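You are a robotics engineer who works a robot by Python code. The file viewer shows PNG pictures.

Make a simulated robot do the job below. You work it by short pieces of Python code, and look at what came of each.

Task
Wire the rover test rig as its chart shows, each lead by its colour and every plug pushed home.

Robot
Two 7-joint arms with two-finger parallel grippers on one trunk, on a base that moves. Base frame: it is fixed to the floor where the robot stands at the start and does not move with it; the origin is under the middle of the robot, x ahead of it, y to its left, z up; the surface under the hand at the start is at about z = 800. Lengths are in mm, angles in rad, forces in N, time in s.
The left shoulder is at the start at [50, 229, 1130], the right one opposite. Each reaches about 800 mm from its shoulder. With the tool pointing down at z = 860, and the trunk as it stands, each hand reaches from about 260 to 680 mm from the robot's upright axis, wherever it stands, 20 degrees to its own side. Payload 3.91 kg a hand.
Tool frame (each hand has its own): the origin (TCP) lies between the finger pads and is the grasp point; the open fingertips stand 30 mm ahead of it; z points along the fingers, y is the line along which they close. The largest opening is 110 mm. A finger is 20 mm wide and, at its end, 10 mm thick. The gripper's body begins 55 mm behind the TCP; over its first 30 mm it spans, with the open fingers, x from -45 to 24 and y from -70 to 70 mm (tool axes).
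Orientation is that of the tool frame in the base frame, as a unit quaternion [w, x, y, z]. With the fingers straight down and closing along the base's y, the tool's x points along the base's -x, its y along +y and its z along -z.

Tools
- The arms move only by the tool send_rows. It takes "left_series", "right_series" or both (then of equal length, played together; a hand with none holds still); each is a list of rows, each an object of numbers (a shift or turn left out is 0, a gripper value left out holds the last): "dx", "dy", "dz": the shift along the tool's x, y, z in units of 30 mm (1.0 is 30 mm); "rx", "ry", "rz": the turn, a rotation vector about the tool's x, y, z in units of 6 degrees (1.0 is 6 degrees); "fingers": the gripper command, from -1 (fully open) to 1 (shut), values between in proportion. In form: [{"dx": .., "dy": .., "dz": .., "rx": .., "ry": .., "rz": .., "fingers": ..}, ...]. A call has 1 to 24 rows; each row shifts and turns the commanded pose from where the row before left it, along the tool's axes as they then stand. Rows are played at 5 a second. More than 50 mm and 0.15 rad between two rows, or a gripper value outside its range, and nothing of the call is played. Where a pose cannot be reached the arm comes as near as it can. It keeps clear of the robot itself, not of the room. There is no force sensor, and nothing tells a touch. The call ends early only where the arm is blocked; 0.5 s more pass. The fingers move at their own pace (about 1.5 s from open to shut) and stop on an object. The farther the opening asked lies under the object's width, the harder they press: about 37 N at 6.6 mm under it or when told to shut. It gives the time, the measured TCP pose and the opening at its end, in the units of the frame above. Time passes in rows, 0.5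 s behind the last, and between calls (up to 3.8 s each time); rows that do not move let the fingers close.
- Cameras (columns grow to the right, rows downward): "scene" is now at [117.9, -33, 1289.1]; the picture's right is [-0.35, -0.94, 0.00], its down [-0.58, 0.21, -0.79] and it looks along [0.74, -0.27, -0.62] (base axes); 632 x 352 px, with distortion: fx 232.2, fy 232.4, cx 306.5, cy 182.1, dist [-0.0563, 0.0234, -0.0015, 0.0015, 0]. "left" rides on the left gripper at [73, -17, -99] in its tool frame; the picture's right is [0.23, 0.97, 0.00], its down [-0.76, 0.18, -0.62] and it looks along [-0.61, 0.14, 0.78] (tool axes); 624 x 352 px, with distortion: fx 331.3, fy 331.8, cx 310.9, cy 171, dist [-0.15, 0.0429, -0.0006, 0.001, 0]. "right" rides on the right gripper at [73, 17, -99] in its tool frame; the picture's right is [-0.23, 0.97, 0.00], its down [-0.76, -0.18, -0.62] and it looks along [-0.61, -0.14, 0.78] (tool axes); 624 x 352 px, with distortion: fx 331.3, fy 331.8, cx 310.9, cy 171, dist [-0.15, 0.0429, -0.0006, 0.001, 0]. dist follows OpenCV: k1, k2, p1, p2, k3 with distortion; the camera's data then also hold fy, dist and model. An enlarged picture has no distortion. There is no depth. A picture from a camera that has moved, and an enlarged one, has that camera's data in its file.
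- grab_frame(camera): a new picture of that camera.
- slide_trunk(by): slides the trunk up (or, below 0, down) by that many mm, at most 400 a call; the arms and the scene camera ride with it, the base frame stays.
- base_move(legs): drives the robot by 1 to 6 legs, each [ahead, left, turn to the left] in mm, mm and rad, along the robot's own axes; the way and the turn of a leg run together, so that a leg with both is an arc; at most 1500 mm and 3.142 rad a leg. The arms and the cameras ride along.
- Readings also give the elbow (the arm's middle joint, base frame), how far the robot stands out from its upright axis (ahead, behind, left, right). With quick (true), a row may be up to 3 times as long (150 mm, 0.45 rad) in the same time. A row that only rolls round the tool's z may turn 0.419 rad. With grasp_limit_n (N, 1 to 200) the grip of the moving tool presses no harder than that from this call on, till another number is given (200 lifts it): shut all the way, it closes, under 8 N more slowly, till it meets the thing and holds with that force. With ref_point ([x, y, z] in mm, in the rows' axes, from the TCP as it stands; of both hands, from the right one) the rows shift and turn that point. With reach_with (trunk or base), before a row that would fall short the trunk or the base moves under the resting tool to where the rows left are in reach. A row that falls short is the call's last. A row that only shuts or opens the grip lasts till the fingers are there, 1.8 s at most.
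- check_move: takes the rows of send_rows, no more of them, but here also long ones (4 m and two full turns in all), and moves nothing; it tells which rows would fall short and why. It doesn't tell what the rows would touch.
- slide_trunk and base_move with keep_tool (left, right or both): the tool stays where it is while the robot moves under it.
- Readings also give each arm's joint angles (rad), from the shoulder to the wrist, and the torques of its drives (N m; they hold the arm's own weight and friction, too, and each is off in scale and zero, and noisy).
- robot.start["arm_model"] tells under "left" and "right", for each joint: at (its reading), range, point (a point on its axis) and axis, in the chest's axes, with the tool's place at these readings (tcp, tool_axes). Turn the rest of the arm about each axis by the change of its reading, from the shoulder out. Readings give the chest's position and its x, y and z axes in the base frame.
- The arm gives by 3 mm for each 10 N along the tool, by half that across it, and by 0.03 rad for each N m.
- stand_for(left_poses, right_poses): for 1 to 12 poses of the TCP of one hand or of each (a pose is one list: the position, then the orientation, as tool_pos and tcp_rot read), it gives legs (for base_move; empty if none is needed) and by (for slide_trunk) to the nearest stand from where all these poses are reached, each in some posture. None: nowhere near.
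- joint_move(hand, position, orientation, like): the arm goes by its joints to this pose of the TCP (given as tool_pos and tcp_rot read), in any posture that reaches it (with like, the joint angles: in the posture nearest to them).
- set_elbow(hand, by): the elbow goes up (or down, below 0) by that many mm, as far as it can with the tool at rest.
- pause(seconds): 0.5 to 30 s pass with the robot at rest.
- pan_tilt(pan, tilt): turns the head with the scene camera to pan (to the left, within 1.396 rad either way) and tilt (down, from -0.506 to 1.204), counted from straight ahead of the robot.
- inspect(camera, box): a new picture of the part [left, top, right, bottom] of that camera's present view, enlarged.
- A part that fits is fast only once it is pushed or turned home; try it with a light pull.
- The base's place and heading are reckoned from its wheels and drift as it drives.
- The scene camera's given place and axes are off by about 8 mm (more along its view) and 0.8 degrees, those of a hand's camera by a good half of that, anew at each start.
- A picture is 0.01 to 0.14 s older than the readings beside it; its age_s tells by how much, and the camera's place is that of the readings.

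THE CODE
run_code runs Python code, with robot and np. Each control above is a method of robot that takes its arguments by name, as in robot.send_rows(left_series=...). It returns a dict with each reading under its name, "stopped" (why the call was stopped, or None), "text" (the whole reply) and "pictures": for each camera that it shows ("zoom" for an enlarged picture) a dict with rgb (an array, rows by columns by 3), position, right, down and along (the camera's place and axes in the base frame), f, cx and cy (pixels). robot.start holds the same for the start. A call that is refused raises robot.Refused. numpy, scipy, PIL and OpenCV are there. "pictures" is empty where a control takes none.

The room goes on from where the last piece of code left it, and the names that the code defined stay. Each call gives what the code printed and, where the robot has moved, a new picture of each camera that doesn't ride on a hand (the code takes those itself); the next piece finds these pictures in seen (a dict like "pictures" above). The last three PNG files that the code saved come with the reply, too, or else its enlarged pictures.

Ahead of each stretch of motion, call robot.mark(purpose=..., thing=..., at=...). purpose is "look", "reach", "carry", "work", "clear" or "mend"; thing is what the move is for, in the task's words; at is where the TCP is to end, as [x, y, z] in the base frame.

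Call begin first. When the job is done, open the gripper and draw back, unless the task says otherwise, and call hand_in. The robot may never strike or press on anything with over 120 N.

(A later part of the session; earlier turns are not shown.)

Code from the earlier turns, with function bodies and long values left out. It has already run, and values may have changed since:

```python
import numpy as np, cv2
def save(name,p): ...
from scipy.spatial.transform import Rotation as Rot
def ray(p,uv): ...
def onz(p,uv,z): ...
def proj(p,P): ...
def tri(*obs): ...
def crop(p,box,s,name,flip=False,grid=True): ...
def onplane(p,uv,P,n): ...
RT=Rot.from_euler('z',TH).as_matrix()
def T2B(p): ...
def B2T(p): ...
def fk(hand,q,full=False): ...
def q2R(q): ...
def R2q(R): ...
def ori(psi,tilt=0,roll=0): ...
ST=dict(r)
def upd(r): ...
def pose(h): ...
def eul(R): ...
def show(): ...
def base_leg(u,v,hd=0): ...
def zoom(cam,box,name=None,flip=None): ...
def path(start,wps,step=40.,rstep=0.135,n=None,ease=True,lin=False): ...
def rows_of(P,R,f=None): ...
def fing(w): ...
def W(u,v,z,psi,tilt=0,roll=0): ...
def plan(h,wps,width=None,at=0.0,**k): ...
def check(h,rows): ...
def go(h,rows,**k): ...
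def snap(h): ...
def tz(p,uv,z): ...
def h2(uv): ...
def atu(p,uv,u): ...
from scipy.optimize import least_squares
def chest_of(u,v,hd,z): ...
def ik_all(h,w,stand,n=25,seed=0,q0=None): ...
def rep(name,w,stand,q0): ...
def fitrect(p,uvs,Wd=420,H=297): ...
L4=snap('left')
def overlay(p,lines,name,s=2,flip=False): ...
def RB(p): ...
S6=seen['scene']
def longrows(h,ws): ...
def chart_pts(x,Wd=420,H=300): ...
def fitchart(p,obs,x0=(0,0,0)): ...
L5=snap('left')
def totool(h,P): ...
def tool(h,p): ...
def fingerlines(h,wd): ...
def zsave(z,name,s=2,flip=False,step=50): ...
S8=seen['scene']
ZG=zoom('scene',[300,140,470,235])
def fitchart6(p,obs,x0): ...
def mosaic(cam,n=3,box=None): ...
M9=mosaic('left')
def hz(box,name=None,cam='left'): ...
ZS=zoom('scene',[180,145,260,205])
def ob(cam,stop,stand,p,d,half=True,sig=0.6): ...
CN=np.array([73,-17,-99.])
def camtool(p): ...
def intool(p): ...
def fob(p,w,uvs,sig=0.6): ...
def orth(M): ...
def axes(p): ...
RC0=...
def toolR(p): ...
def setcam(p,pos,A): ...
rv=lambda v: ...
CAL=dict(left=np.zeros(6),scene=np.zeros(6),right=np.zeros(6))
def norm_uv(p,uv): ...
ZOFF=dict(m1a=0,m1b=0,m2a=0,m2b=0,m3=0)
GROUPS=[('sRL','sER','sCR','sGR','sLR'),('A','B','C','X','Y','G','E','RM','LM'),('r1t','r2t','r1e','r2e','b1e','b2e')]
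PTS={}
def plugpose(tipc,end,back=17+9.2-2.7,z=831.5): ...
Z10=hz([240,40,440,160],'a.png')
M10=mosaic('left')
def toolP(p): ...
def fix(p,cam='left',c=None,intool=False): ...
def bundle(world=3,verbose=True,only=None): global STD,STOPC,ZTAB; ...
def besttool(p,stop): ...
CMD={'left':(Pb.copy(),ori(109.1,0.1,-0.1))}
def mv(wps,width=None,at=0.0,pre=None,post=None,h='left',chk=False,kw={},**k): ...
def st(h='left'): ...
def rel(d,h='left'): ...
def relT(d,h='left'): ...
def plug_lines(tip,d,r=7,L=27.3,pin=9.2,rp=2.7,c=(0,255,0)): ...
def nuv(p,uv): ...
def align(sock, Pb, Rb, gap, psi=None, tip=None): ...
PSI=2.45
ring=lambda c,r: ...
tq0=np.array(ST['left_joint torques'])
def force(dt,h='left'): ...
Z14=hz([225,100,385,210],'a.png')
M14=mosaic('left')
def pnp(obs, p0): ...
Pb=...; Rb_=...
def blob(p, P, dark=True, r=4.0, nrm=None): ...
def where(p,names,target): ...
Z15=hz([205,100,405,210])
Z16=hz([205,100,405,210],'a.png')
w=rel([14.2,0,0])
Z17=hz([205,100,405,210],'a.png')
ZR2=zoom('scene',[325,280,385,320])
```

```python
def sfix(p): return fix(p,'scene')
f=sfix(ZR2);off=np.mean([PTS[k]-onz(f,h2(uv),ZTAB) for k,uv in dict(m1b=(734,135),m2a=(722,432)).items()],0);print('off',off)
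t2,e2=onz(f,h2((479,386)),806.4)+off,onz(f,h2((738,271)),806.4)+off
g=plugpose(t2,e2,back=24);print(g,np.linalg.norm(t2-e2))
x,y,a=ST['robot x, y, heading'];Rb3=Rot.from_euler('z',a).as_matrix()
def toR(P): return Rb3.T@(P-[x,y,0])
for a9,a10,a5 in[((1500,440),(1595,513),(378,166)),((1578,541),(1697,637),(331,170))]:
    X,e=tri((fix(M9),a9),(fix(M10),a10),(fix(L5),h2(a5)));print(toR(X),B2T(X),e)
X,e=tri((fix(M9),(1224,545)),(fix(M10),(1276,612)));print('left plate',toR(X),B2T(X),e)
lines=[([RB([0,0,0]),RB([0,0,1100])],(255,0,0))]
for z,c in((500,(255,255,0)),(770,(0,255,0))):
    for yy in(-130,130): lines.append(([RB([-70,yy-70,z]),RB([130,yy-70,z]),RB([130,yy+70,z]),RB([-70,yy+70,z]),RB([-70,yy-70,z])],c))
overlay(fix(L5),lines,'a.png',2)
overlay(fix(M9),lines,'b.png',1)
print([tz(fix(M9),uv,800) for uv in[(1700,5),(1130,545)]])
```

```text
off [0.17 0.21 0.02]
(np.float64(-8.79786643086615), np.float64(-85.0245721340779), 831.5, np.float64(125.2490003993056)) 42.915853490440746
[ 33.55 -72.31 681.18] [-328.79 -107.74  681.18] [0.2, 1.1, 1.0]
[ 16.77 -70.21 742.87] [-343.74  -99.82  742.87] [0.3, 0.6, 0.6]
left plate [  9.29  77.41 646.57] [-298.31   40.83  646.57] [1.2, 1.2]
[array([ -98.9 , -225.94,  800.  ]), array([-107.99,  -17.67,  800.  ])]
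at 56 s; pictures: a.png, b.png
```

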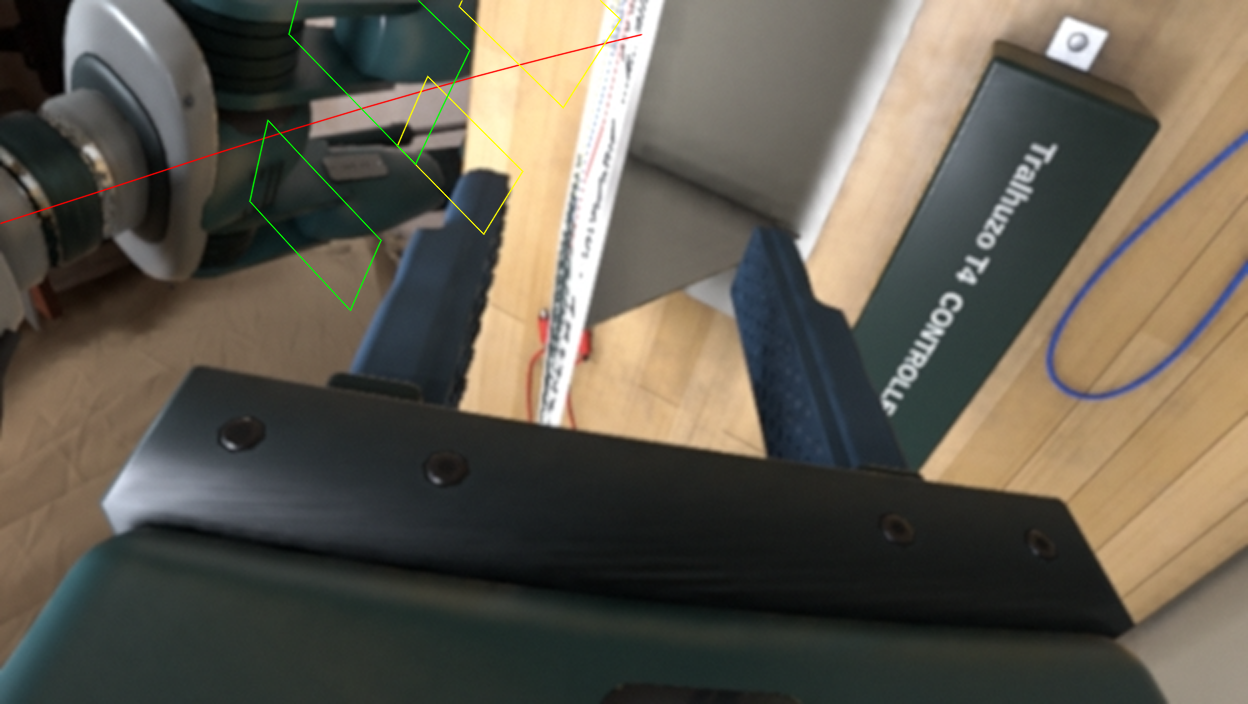

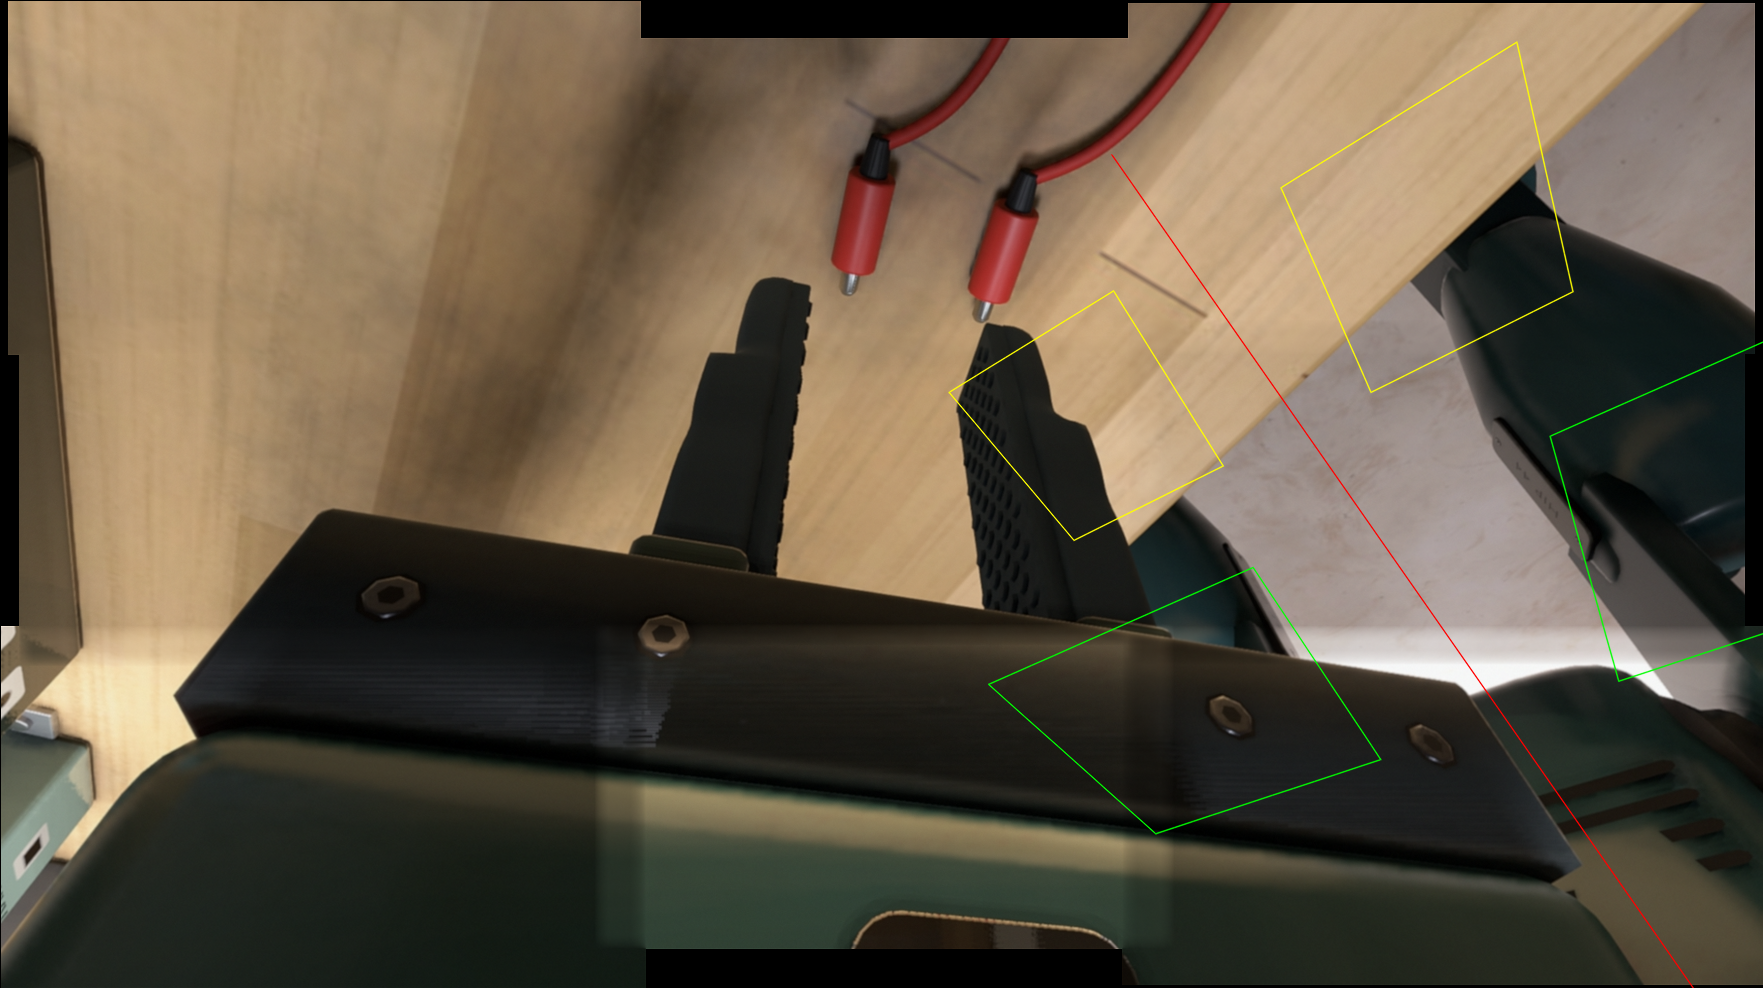

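```python
robot.mark(purpose='clear',thing='the red plug in socket B',at=relT([-8,0,45])[0].tolist())
go('left',[dict(fingers=fing(28))])
Z18=hz([205,100,405,210],'b.png')
robot.mark(purpose='reach',thing='the red lead, second plug',at=T2B(g[:3]).tolist())
mv([W(204,198,900,PSI),W(100,60,915,62),W(g[0]+2,g[1]+6,880,g[3]-6),W(g[0],g[1],857,g[3])],chk=True);st()
Z19=hz([240,40,440,160],'a.png')
ZS19=zoom('scene',[250,180,310,225]);zsave(ZS19,'c.png')
```

```text
22 every row is in reach
left T [ -6.71 -84.78 856.6 ] [125.06  -0.3    0.21] err [ 2.09  0.24 -0.4 ] w 28.4 elbow [  81.  183. 1154.] q [1.17, 0.44, -1.89, 1.89, -2.1, 1.24, 1.0] t 61.4 None
at 61 s; pictures: scene, b.png, a.png, c.png
```

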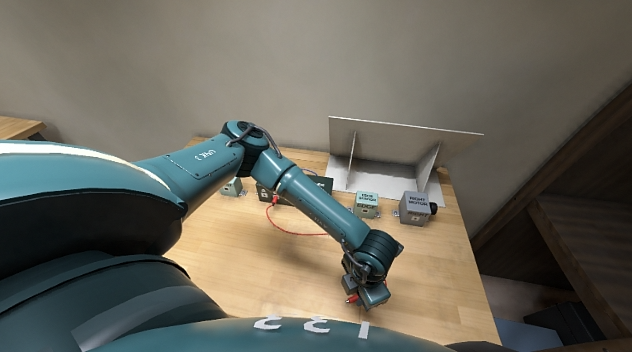

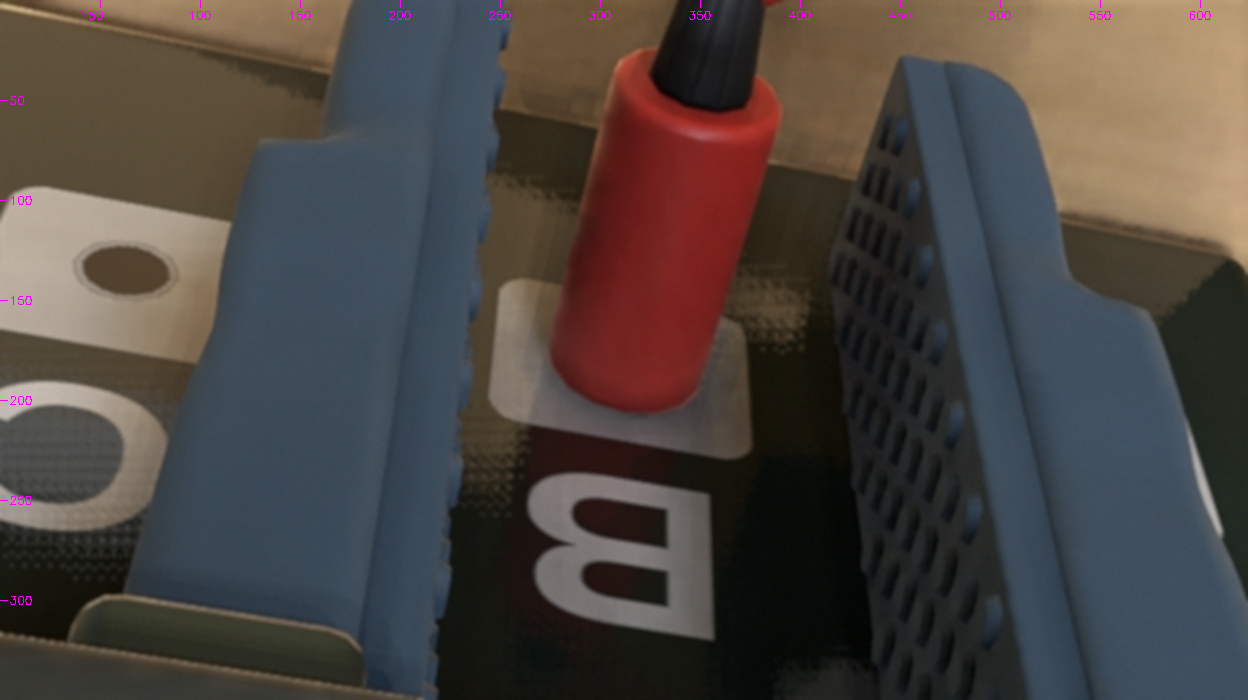

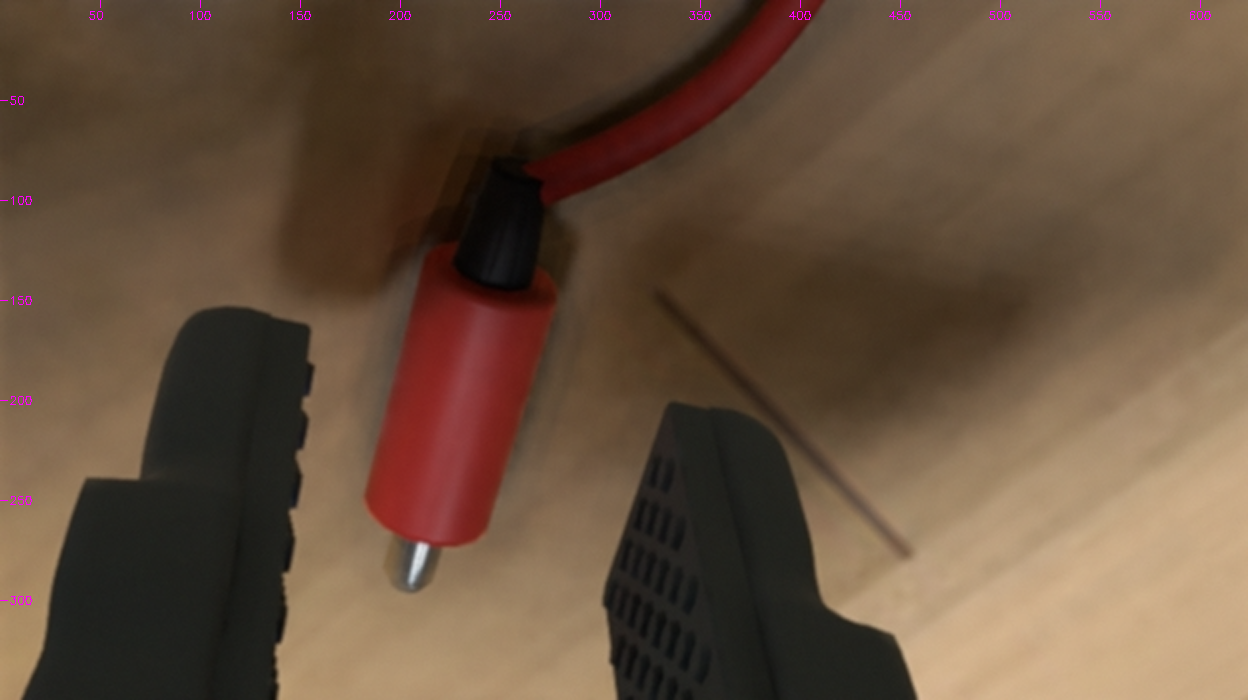

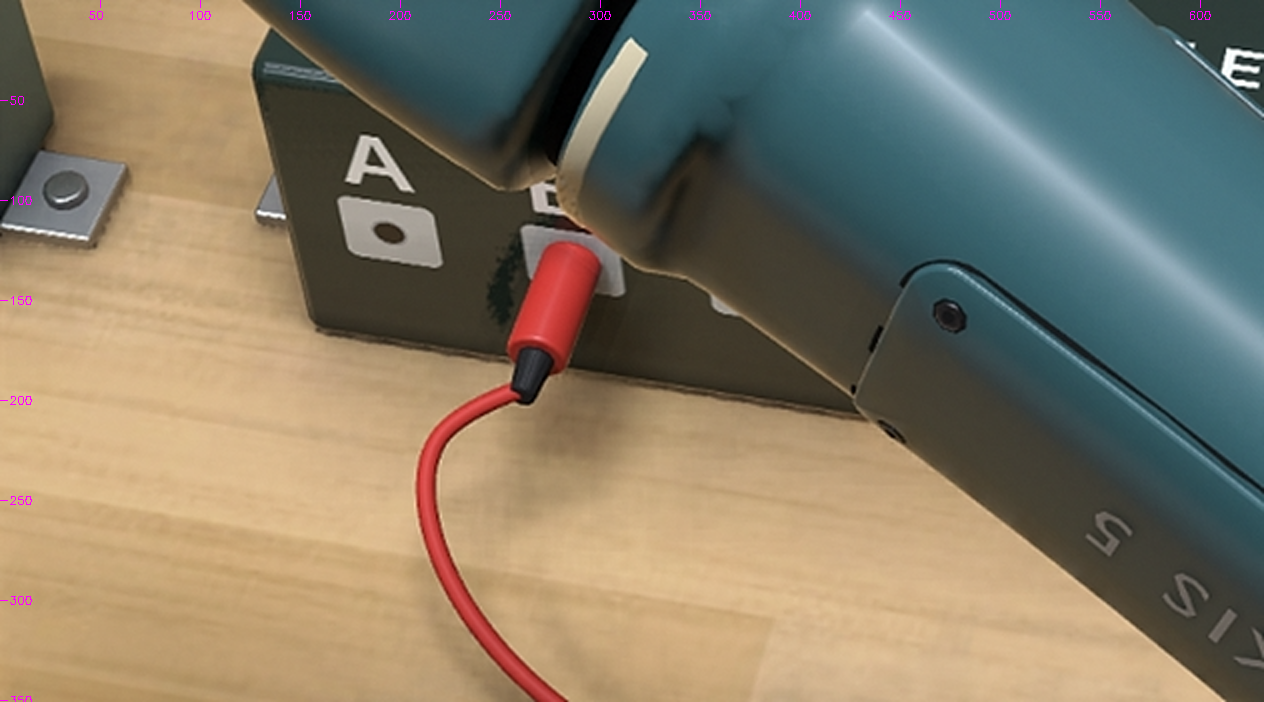

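```python
def plug_on_table(p,uvt,uve,zax=806.4):
    f=fix(p);a,b=onz(f,h2(uvt),zax),onz(f,h2(uve),zax);P,R=toolP(p),toolR(p)
    print('tip',R.T@(a-P),'end',R.T@(b-P),'len',round(np.linalg.norm(a-b),1),'T',B2T(a),B2T(b));return a,b,P,R
def grasp_cmd(a,b,P,R,back=24.5,zt=25.0,tilt=0,roll=0):
    d=RT.T@(a-b);psi=np.degrees(np.arctan2(d[1],d[0]));Rt=ori(psi,tilt,roll);dn=(a-b)/np.linalg.norm(a-b)
    Pt=a-dn*back-Rt@[0,0,zt];Pc,Rc=CMD['left'];return (Pc+Pt-P,Rt@R.T@Rc)
plug_on_table(Z10,(414,561),(514,149))
a,b,P,R=plug_on_table(Z19,(411,572),(515,167))
w=grasp_cmd(a,b,P,R);print(B2T(w[0]),eul(w[1]))
robot.mark(purpose='reach',thing='the red lead, second plug',at=w[0].tolist())
mv([w],step=15,post=[dict(fingers=1.0)]);st()
Z20=hz([240,60,400,180],'a.png')
ZLM=zoom('scene',[160,140,250,205]);zsave(ZLM,'b.png')
```

```text
tip [-22.51   0.34  49.28] end [20.62 -0.33 49.05] len 43.1 T [ 39.32 -56.01 806.4 ] [ 53.98 -96.58 806.4 ]
tip [-24.51   0.46  50.28] end [18.59  0.33 50.42] len 43.1 T [-21.85 -64.63 806.4 ] [  3.05 -99.82 806.4 ]
[ -9.15 -85.45 831.64] [125.43   0.18  -0.17]
left T [ -8.31 -86.28 831.9 ] [125.64   0.25  -0.53] err [ 0.84 -0.83  0.26] w 11.8 elbow [  76.  176. 1139.] q [1.12, 0.41, -1.91, 1.82, -2.13, 1.22, 0.99] t 63.1 None
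at 63 s; pictures: scene, a.png, b.png
```

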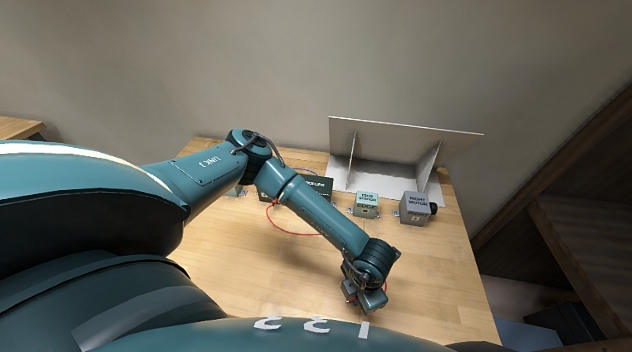

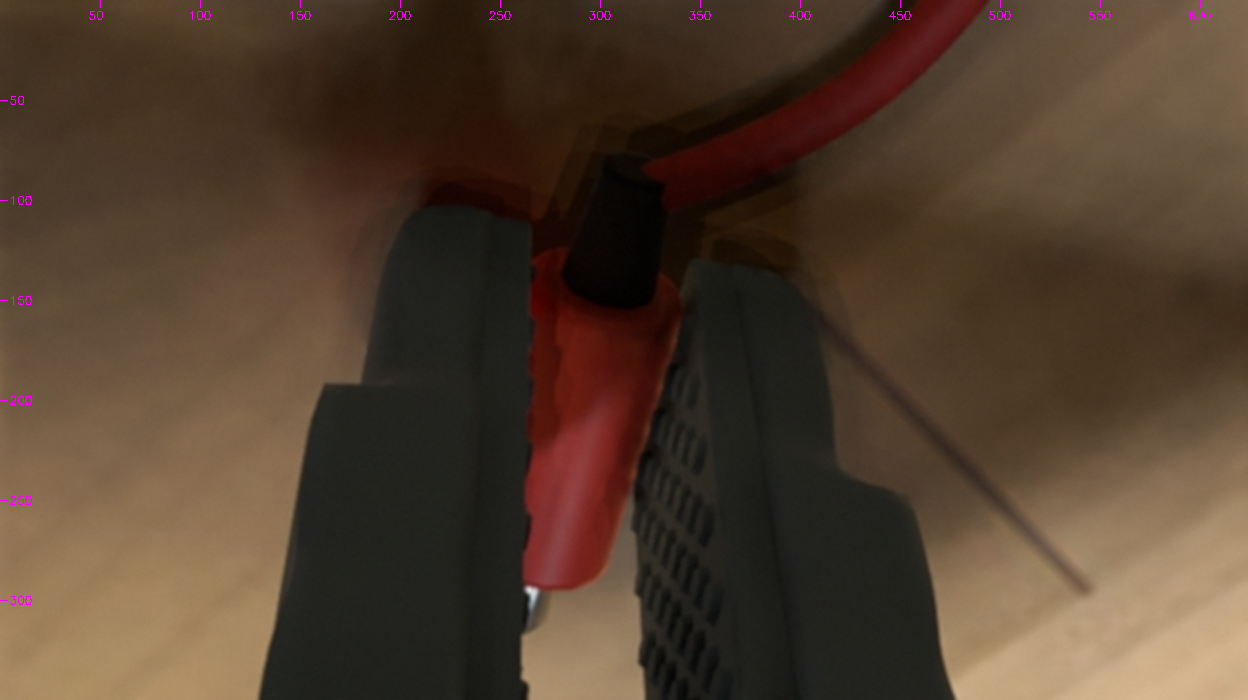

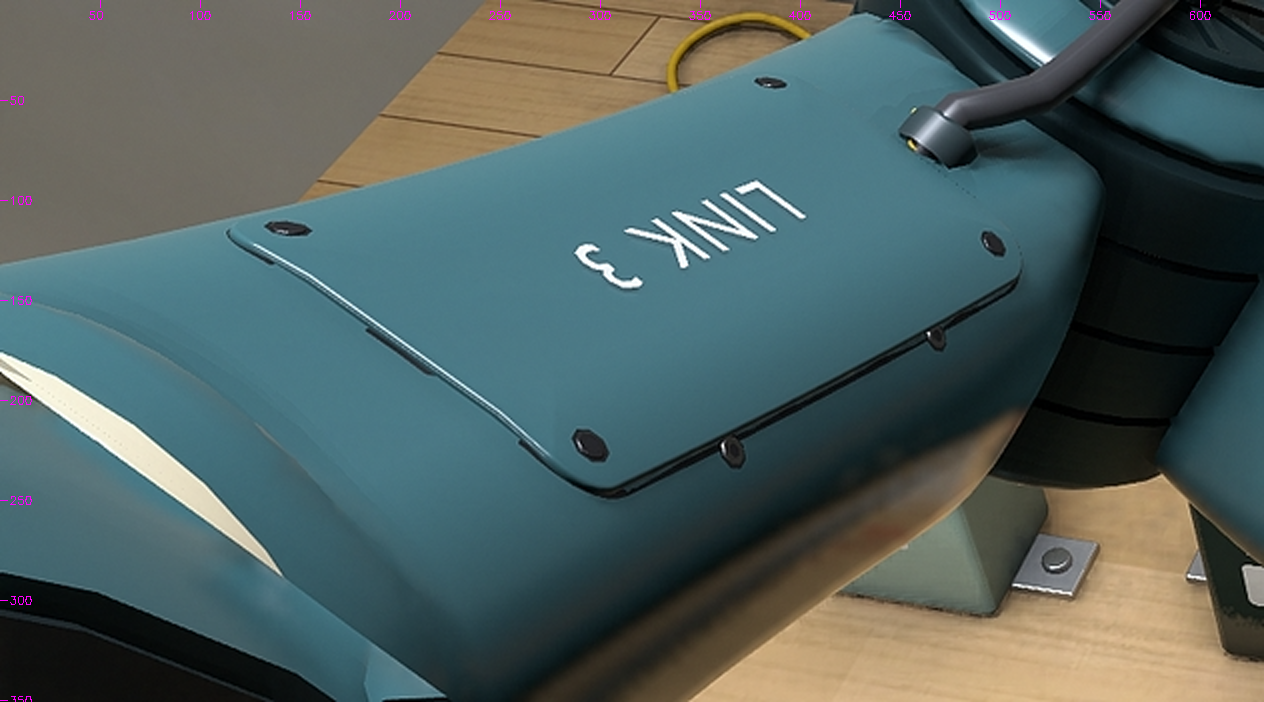

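```python
f=sfix(S6);pl=[(362,275.5),(367,280),(375,284),(385,285),(397,283),(410,277),(422,271),(433,267.5),(443,267.5),(452,271),(457,278),(457,286),(452,292),(442,297),(428,301),(412,304),(397,305),(385,303),(375,298),(366,291)]
Q=np.array([onz(f,uv,802) for uv in pl]);print('red length',np.linalg.norm(np.diff(Q,axis=0),axis=1).sum())
f=sfix(ZS)
for nm,(t,e,z) in dict(bfar=((878,57),(974,83),806.4),bnear=((813,119),(911,150),806.4),y1=((797,292),(736,211),807),y2=((690,330),(626,261),807)).items():
    a,b=tz(f,h2(t),z),tz(f,h2(e),z);print(nm,a,b,np.degrees(np.arctan2(*(a-b)[1::-1])),np.linalg.norm(a-b))
f4=fix(L4);f5=fix(L5)
bl=[tz(f4,h2(uv),802) for uv in[(316,73),(350,80),(420,65),(470,28)]]+[tz(f5,h2(uv),802) for uv in[(1246,262),(1190,345),(1130,390),(1075,396),(1050,360),(1075,298),(1150,220),(1246,138)]]+[tz(f4,h2(uv),802) for uv in[(500,65),(400,120),(365,126),(340,122)]]
print(np.array(bl)[:,:2].round().tolist(),'blue length',np.linalg.norm(np.diff(np.array(bl),axis=0),axis=1).sum())
print([tz(f4,h2(uv),802).round().tolist() for uv in[(325,167),(230,148),(173,175),(200,213),(265,213)]])
print('LM',B2T(PTS['sLR']),B2T(onplane(sfix(S8),(186,186),PTS['B'],RT@[1,.043,0])))
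st2=(-380,312,-56,1110)
q=np.array([1.5,2,-1.6,1.8,-1.6,1.4,-2.4])
for n,w in [('dress',W(165,680,880,30)),('LM',W(210,527,864,2)),('bn',W(425,434,831,85,0,-3)),('bf',W(463,428,831,85,0,-10)),('C',W(215,159,864,2)),('X',W(218,99,864,2))]: q=rep(n,w,st2,q)
q=rep('y',W(360,430,831,215,0,0),st2,[1.5,1.5,-1.6,1.2,-1.6,1.4,1])
```

```text
red length 564.7755636406235
bfar [467.09 443.87 806.4 ] [461.34 403.55 806.4 ] 81.89006175198578 40.72176659921397
bnear [428.91 450.96 806.4 ] [421.37 409.72 806.4 ] 79.63640181159434 41.92309529222299
y1 [344.32 415.   807.  ] [376.65 453.88 807.  ] -129.747223859305 50.56040052700261
y2 [319.31 440.82 807.  ] [344.7  477.94 807.  ] -124.36886165732875 44.97159711737565
[[464.0, 409.0], [441.0, 389.0], [411.0, 334.0], [406.0, 286.0], [411.0, 215.0], [421.0, 159.0], [414.0, 115.0], [390.0, 93.0], [362.0, 107.0], [350.0, 151.0], [356.0, 212.0], [368.0, 269.0], [373.0, 284.0], [392.0, 375.0], [407.0, 403.0], [423.0, 419.0]] blue length 705.8352670044305
[[407.0, 456.0, 802.0], [476.0, 522.0, 802.0], [500.0, 593.0, 802.0], [459.0, 596.0, 802.0], [416.0, 535.0, 802.0]]
LM [261.79 480.87 803.49] [216.66 536.59 820.31]
dress [([0.92, 2.43, -1.77, 1.7, -1.07, 0.93, -2.59], [-82.0, 669.0, 1241.0], np.float64(0.14))]
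LM [([1.16, 2.18, -1.6, 1.86, -1.44, 1.15, -2.49], [-25.0, 670.0, 1174.0], np.float64(0.38))]
bn [([1.17, 1.37, -1.4, 0.72, -1.46, 1.31, -1.35], [129.0, 504.0, 1081.0], np.float64(0.68))]
bf [([1.18, 1.26, -1.37, 0.51, -1.5, 1.21, -1.44], [137.0, 472.0, 1071.0], np.float64(0.48))]
C [([1.49, 1.2, -1.65, 1.62, -1.61, 1.42, -1.71], [144.0, 448.0, 1098.0], np.float64(0.58))]
X [([1.53, 1.01, -1.68, 1.43, -1.57, 1.42, -1.71], [148.0, 388.0, 1100.0], np.float64(0.59))]
y [([0.45, 1.6, -0.8, 1.17, -1.41, 1.26, 1.15], [104.0, 559.0, 1110.0], np.float64(0.75))]
at 63 s; pictures: none, as the robot has not moved
```

```python
robot.mark(purpose='carry',thing='the red lead, second plug, to the left motor',at=T2B([200,527,864]).tolist())
mv([W(-8,-70,870,122),W(10,200,900,92),W(-35,505,900,60)],chk=True,step=45);st()
leg=base_leg(-382,312,np.radians(-56));print(leg)
S9=robot.grab_frame(camera='scene')['pictures']['scene'];save('a.png',S9)
PRE=(pose('left'),list(ST['robot x, y, heading']),CMD['left'])
r=upd(robot.base_move(legs=[leg]));show()
```

```text
17 every row is in reach
left T [-36.39 505.3  898.9 ] [60.18  0.3   0.13] err [-1.39  0.3  -1.1 ] w 11.8 elbow [-242.  473. 1308.] q [1.24, 2.12, -2.09, 1.77, -1.54, 0.76, -2.14] t 67.1 None
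[-252.27686741428036, 241.09954207036645, -0.6143843811168246]
left T [162.47 593.1  898.8 ] psi,tilt,roll [26.07 -0.24 -0.1 ] w 11.8 elbow [ -26.97  683.12 1304.1 ] q [1.25, 2.12, -2.09, 1.76, -1.53, 0.76, -2.15]
right T [-416.93 -160.93 1294.1 ] psi,tilt,roll [-54.77  -0.     0.  ] w 109.9 elbow [-694.52  -49.18 1455.8 ] q [-0.29, 2.23, 0.66, 1.87, -0.89, 1.63, -2.51]
base [-383.4  316.9] -0.961 chest z 1268.0 t 70.2 stopped None out [420.0, 295.0, 652.0, 542.0]
at 70 s; pictures: scene, a.png
```

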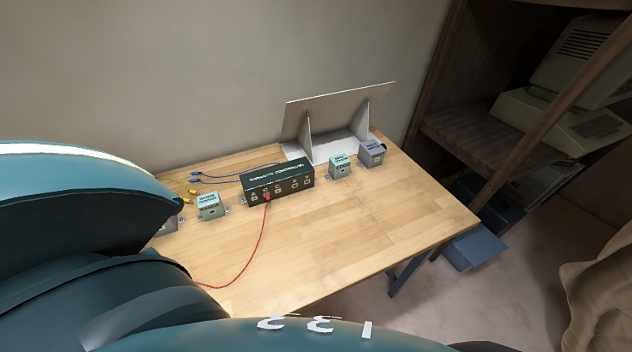

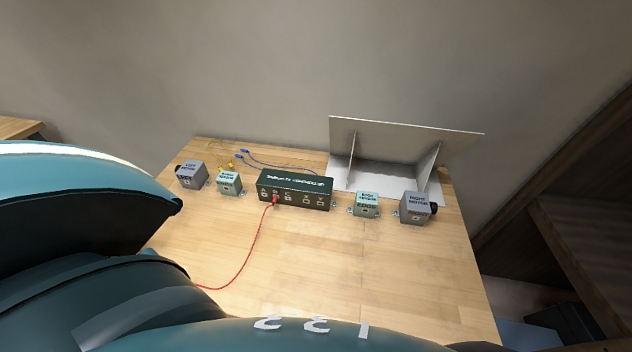

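```python
M21=mosaic('left');save('m.png',M21)
ZS21=zoom('scene',[165,160,275,230]);zsave(ZS21,'a.png')
ZS22=zoom('scene',[270,135,395,205]);zsave(ZS22,'b.png')
CMD['left']=(toolP(M21),toolR(M21));print(B2T(CMD['left'][0]),eul(CMD['left'][1]))
```

```text
[162.31 593.16 899.  ] [26.14 -0.22 -0.07]
at 70 s; pictures: m.png, a.png, b.png
```

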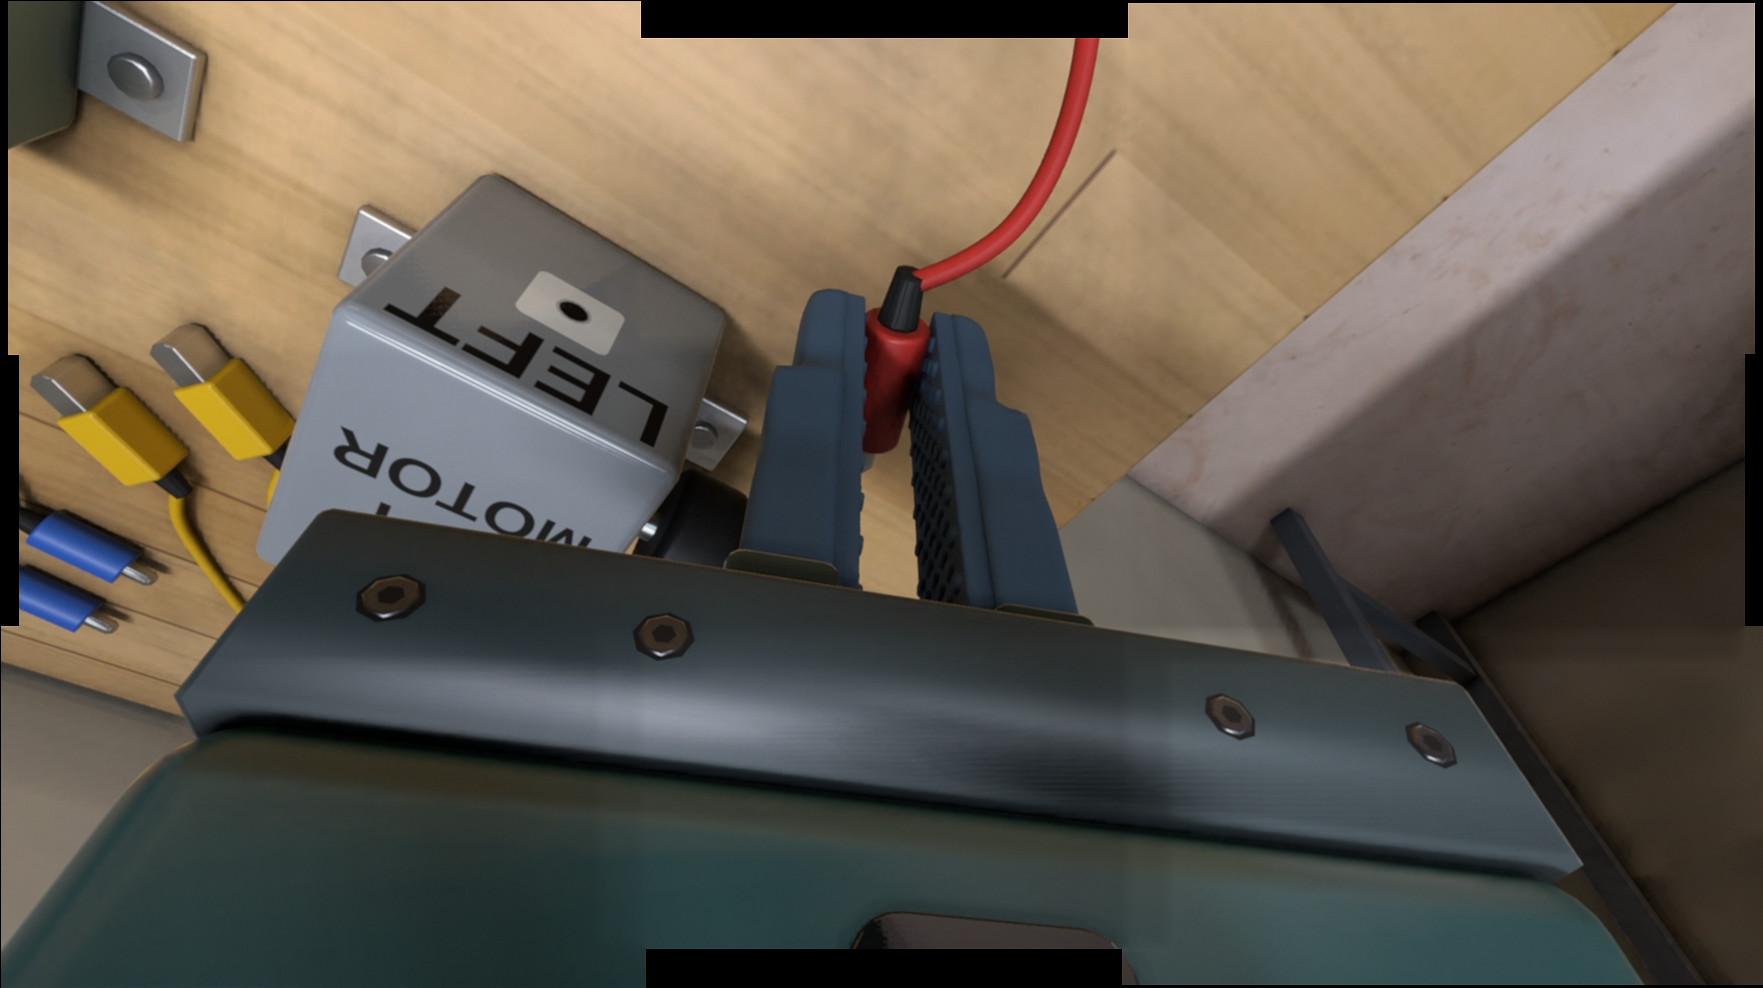

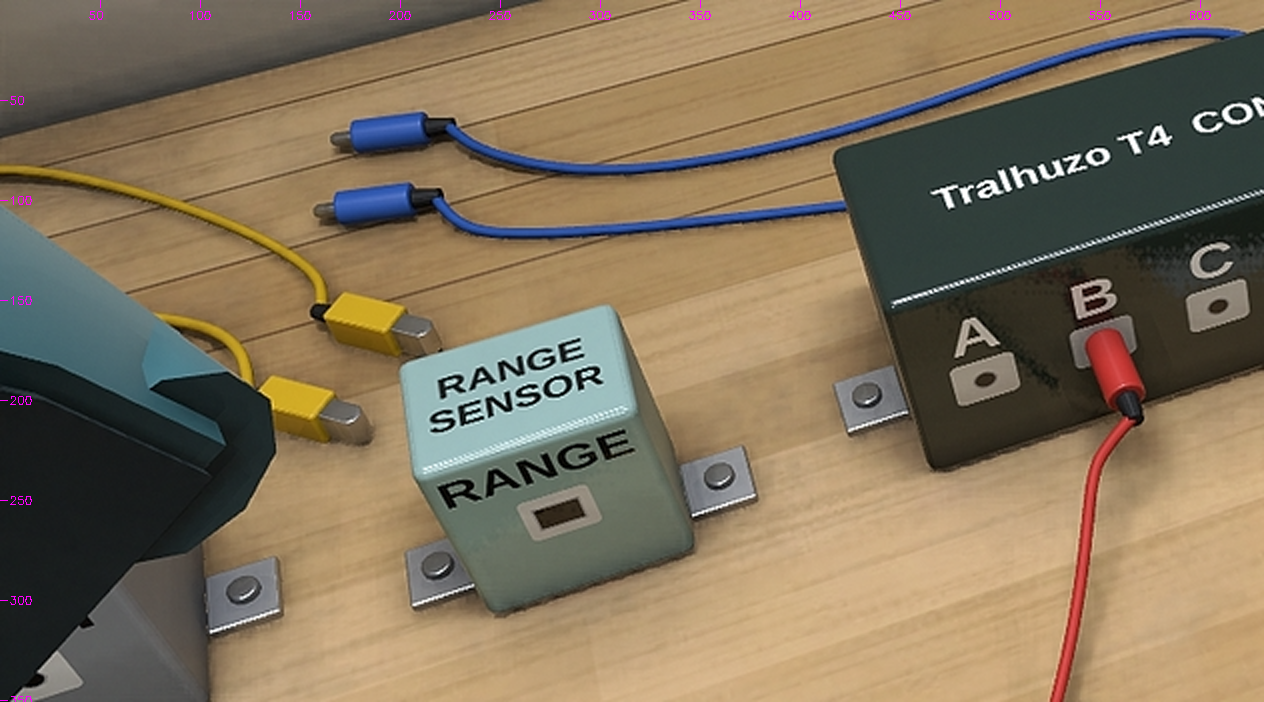

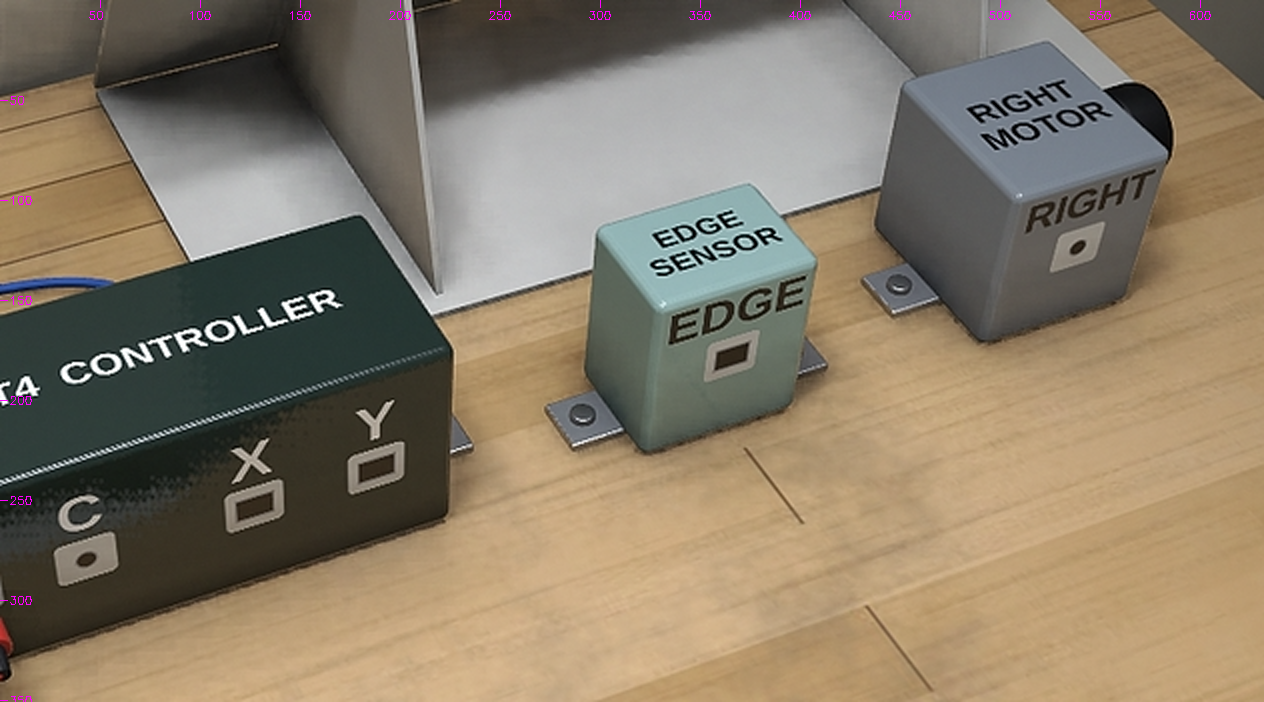

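```python
ZY1=hz([0,95,130,195],'a.png')
ZY2=zoom('scene',[175,178,215,205]);zsave(ZY2,'b.png')
Z21=hz([150,70,270,150],'c.png')
```

```text
at 70 s; pictures: a.png, b.png, c.png
```

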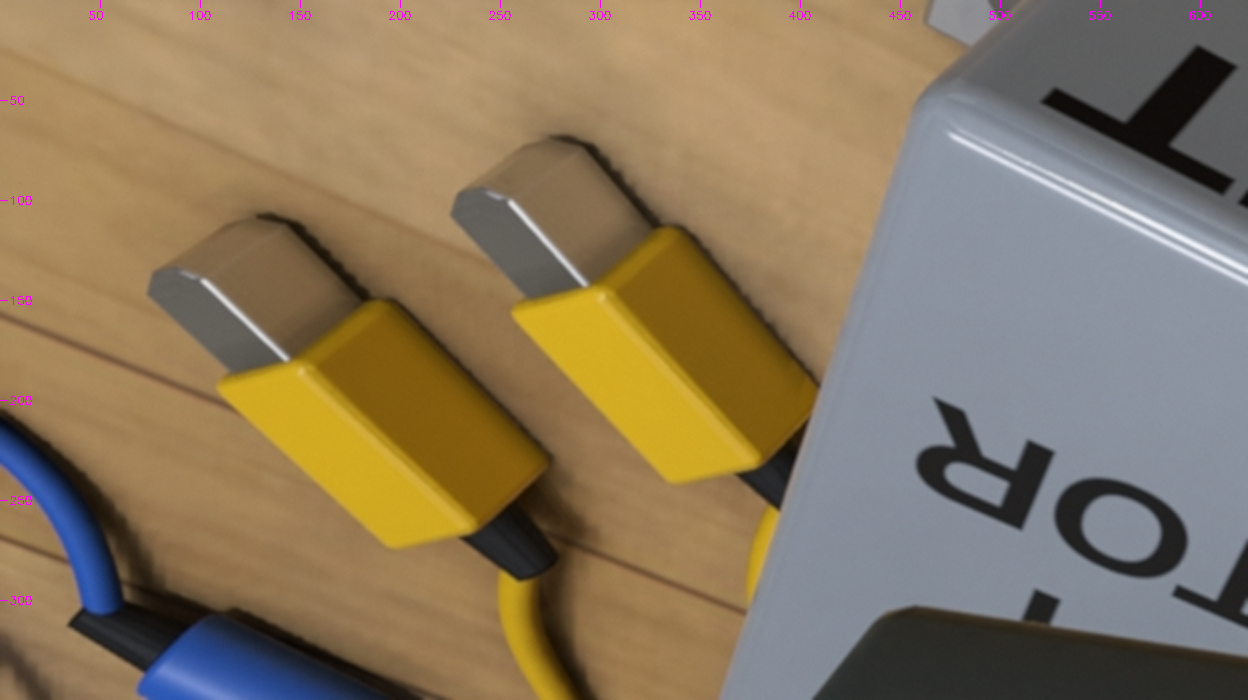

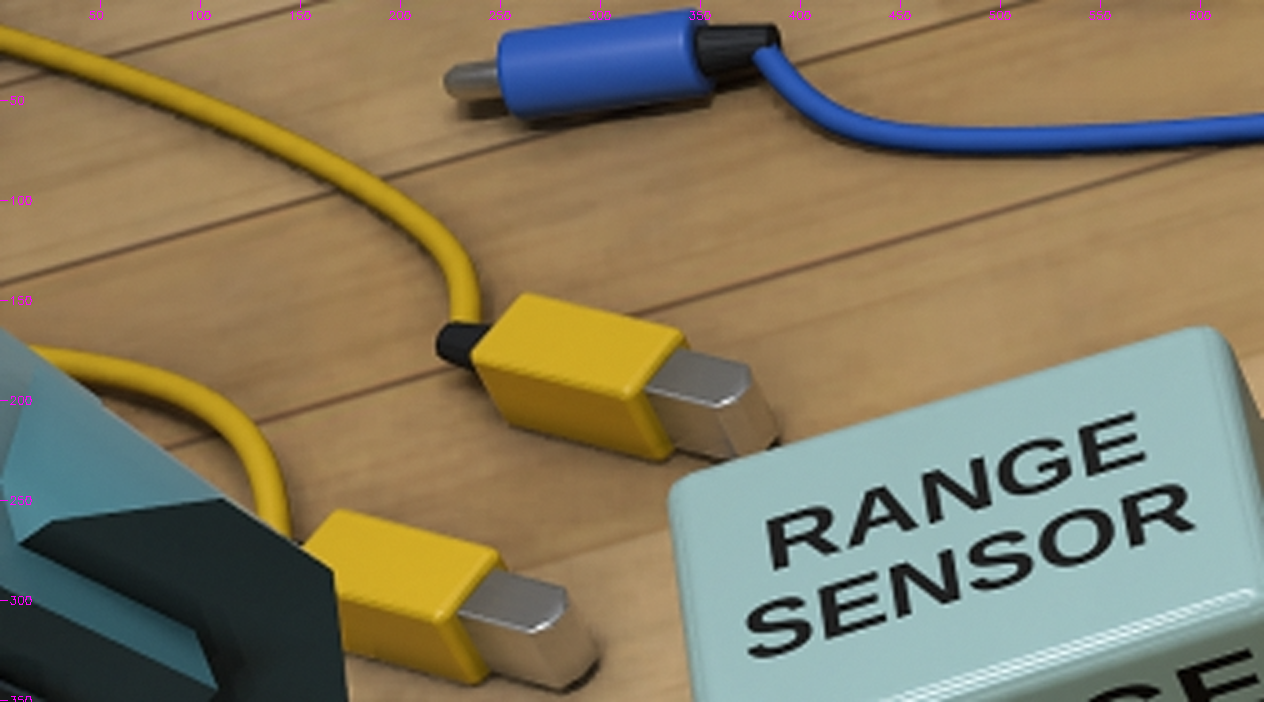

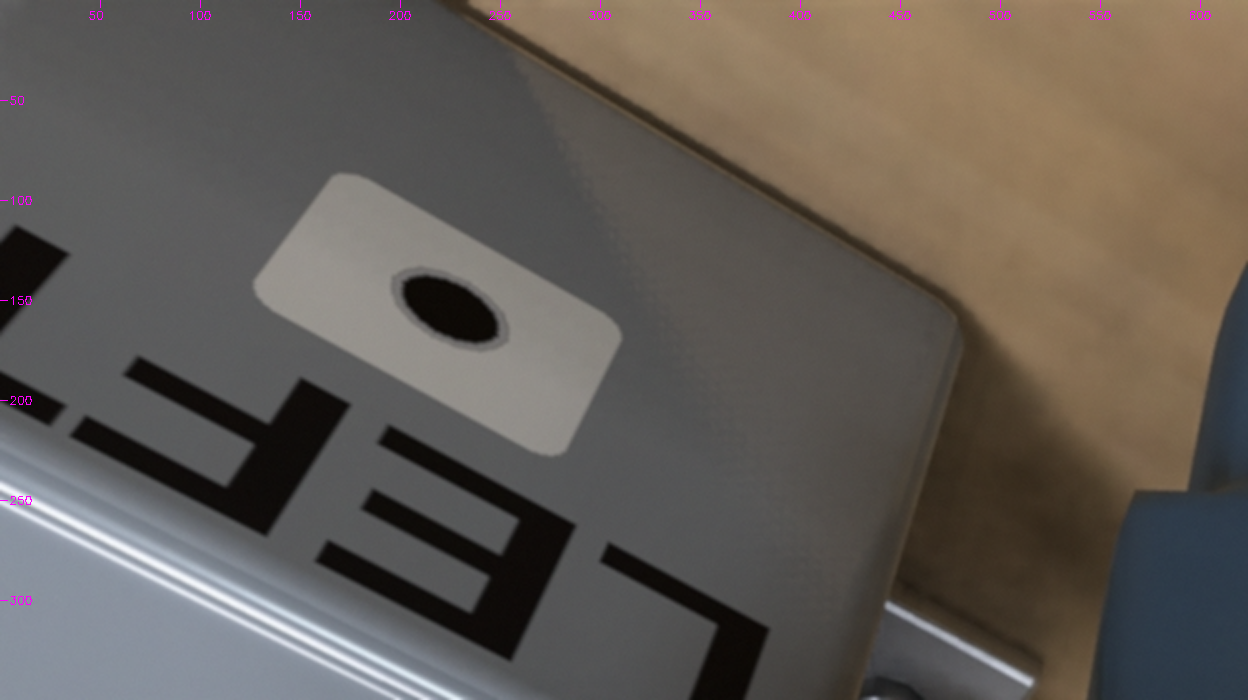

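```python
GROUPS[0]=('sRL','sER','sCR','sGR','sLR','sGL','sCL','sEL','sLL');ZOFF.update(m4a=0,m4b=0,m3a=0,m5a=0,m5b=0)
ob('scene','s21',4,ZS21,dict(sLR=(243,589),sGL=(437,564),sGR=(719,476),sCL=(867,394),G=(560,513),A=(985,380),C=(1218,306),b1e=(440,196),b2e=(453,126),b1t=(322,211),b2t=(339,140),T=(932,193)),sig=0.8)
ob('scene','s21',4,ZS22,dict(C=(87,559),X=(254,505),Y=(376,467),E=(731,356),RM=(1077,247),sEL=(582,413),sRL=(899,285),m3=(803,523),m3a=(745,448)),sig=0.8)
ob('scene','s7',3,ZG,dict(E=(476,519),RM=(846,577),sEL=(363,505),m3a=(470,595)),sig=0.8)
ob('left','21',4,M21,dict(sGL=(135,74),m4a=(1115,150),m4b=(1004,277),b1t=(147,577),b2t=(109,625),sLL=(704,434)),False,1.3)
ob('left','21',4,Z21,dict(LM=(450,309)),sig=0.8)
ob('left','5',3,L5,dict(sCL=(1077,42)),sig=0.7)
ob('scene','s9',3,ZS,dict(b1t=(815,120),b2t=(880,58)),sig=1.0)
GROUPS[2]=GROUPS[2]+('b1t','b2t')
bundle(world=4,only=['A','C','X','Y','G','LM','E','RM','b1t','b1e','b2t','b2e','sLR','sLL'])
d=B2T(PTS['G'])-B2T(PTS['Y']);print(np.degrees(np.arctan2(-d[0],d[1])))
```

```text
cost 65.1 table z 799.54 +- 0.84 finger [-0.14  1.02 -0.03] stands {3: array([ -8.46, -11.94, -18.68])}
left [ -2.12   0.48  -9.07 -17.61   5.48   3.13] +- [0.23 0.4  0.68 2.03 1.35 1.42]
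scene [ 0.97 -0.01  4.84 -6.46 -9.44 -1.88] +- [1.85 1.9  1.35 2.38 2.31 1.63]
A [228.66 258.02 839.58] +- [1.1  1.05 0.88]
C [233.75 177.82 839.36] +- [1.14 1.08 0.87]
E [248.51 -66.45 839.53] +- [1.56 1.46 0.89]
G [221.44 393.13 839.64] +- [1.07 0.99 0.85]
LM [212.86 542.86 839.54] +- [0.84 0.65 0.89]
RM [ 257.61 -215.84  839.54] +- [1.81 1.71 0.89]
X [237.63 117.62 839.72] +- [1.21 1.17 0.87]
Y [240.45  73.19 839.4 ] +- [1.28 1.26 0.87]
b1e [417.74 432.46 806.4 ] +- [1.37 1.1  0.92]
b1t [424.57 473.4  806.33] +- [1.39 1.05 0.92]
b2e [456.58 426.39 806.38] +- [1.42 1.17 0.92]
b2t [462.71 467.24 806.27] +- [1.49 1.11 0.92]
sLL [249.7  592.93 804.23] +- [1.03 0.77 0.88]
sLR [255.69 499.05 804.23] +- [1.22 0.97 0.87]
   big ('finger', [-10.0, 55.25, 30.0], [-0.4, 4.8])
   big ('finger', [-10.0, 14.0, 30.0], [0.9, -3.2])
3.401881591965081
at 70 s; pictures: none, as the robot has not moved
```

```python
PSI=3.45
robot.mark(purpose='carry',thing="the red lead, its slack drawn clear of the chart's place",at=T2B([185,738,875]).tolist())
mv([W(185,738,875,42)],chk=True);st()
L22=snap('left');save('l.png',L22)
```

```text
6 every row is in reach
left T [185.95 738.31 875.3 ] [42.03  0.11 -0.02] err [0.95 0.31 0.3 ] w 11.8 elbow [ -40.  693. 1263.] q [1.54, 2.14, -2.36, 1.21, -1.2, 0.83, -2.53] t 71.7 None
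at 72 s; pictures: scene, l.png
```

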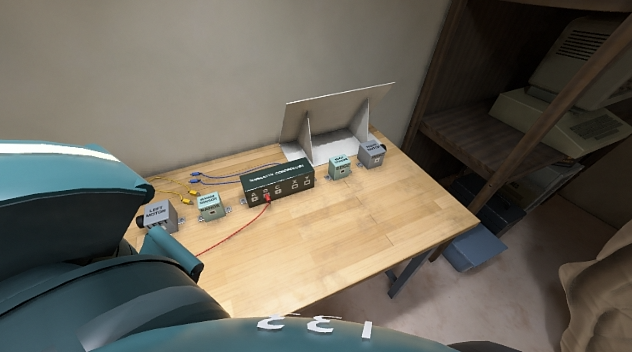

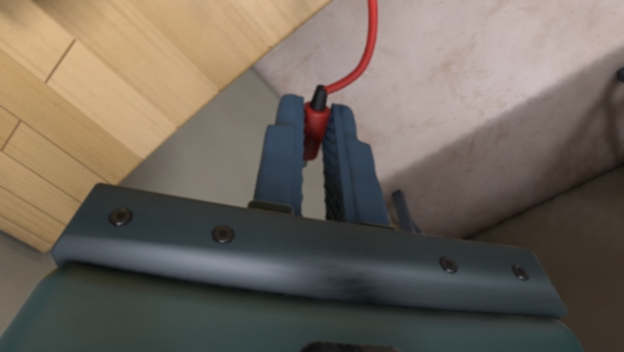

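```python
f=sfix(seen['scene']);print([tz(f,uv,802).round().tolist() for uv in[(255,219),(230,236),(197,255)]])
LM=B2T(PTS['LM'])
robot.mark(purpose='carry',thing='the red lead, second plug, to the left motor',at=T2B([LM[0]-17,LM[1],864]).tolist())
mv([W(172,620,872,18),W(LM[0]-45,LM[1]-12.5,866,PSI)],chk=True);st()
M23=mosaic('left');save('m.png',M23)
Z23=hz([200,90,400,230],'a.png')
```

```text
[[179.0, 273.0, 802.0], [143.0, 358.0, 802.0], [112.0, 456.0, 802.0]]
7 every row is in reach
left T [167.63 530.69 865.6 ] [ 3.45 -0.08 -0.24] err [-0.23  0.33 -0.4 ] w 11.8 elbow [  17.  657. 1284.] q [1.28, 1.94, -2.16, 1.78, -1.65, 0.71, -2.28] t 73.6 None
at 74 s; pictures: scene, m.png, a.png
```

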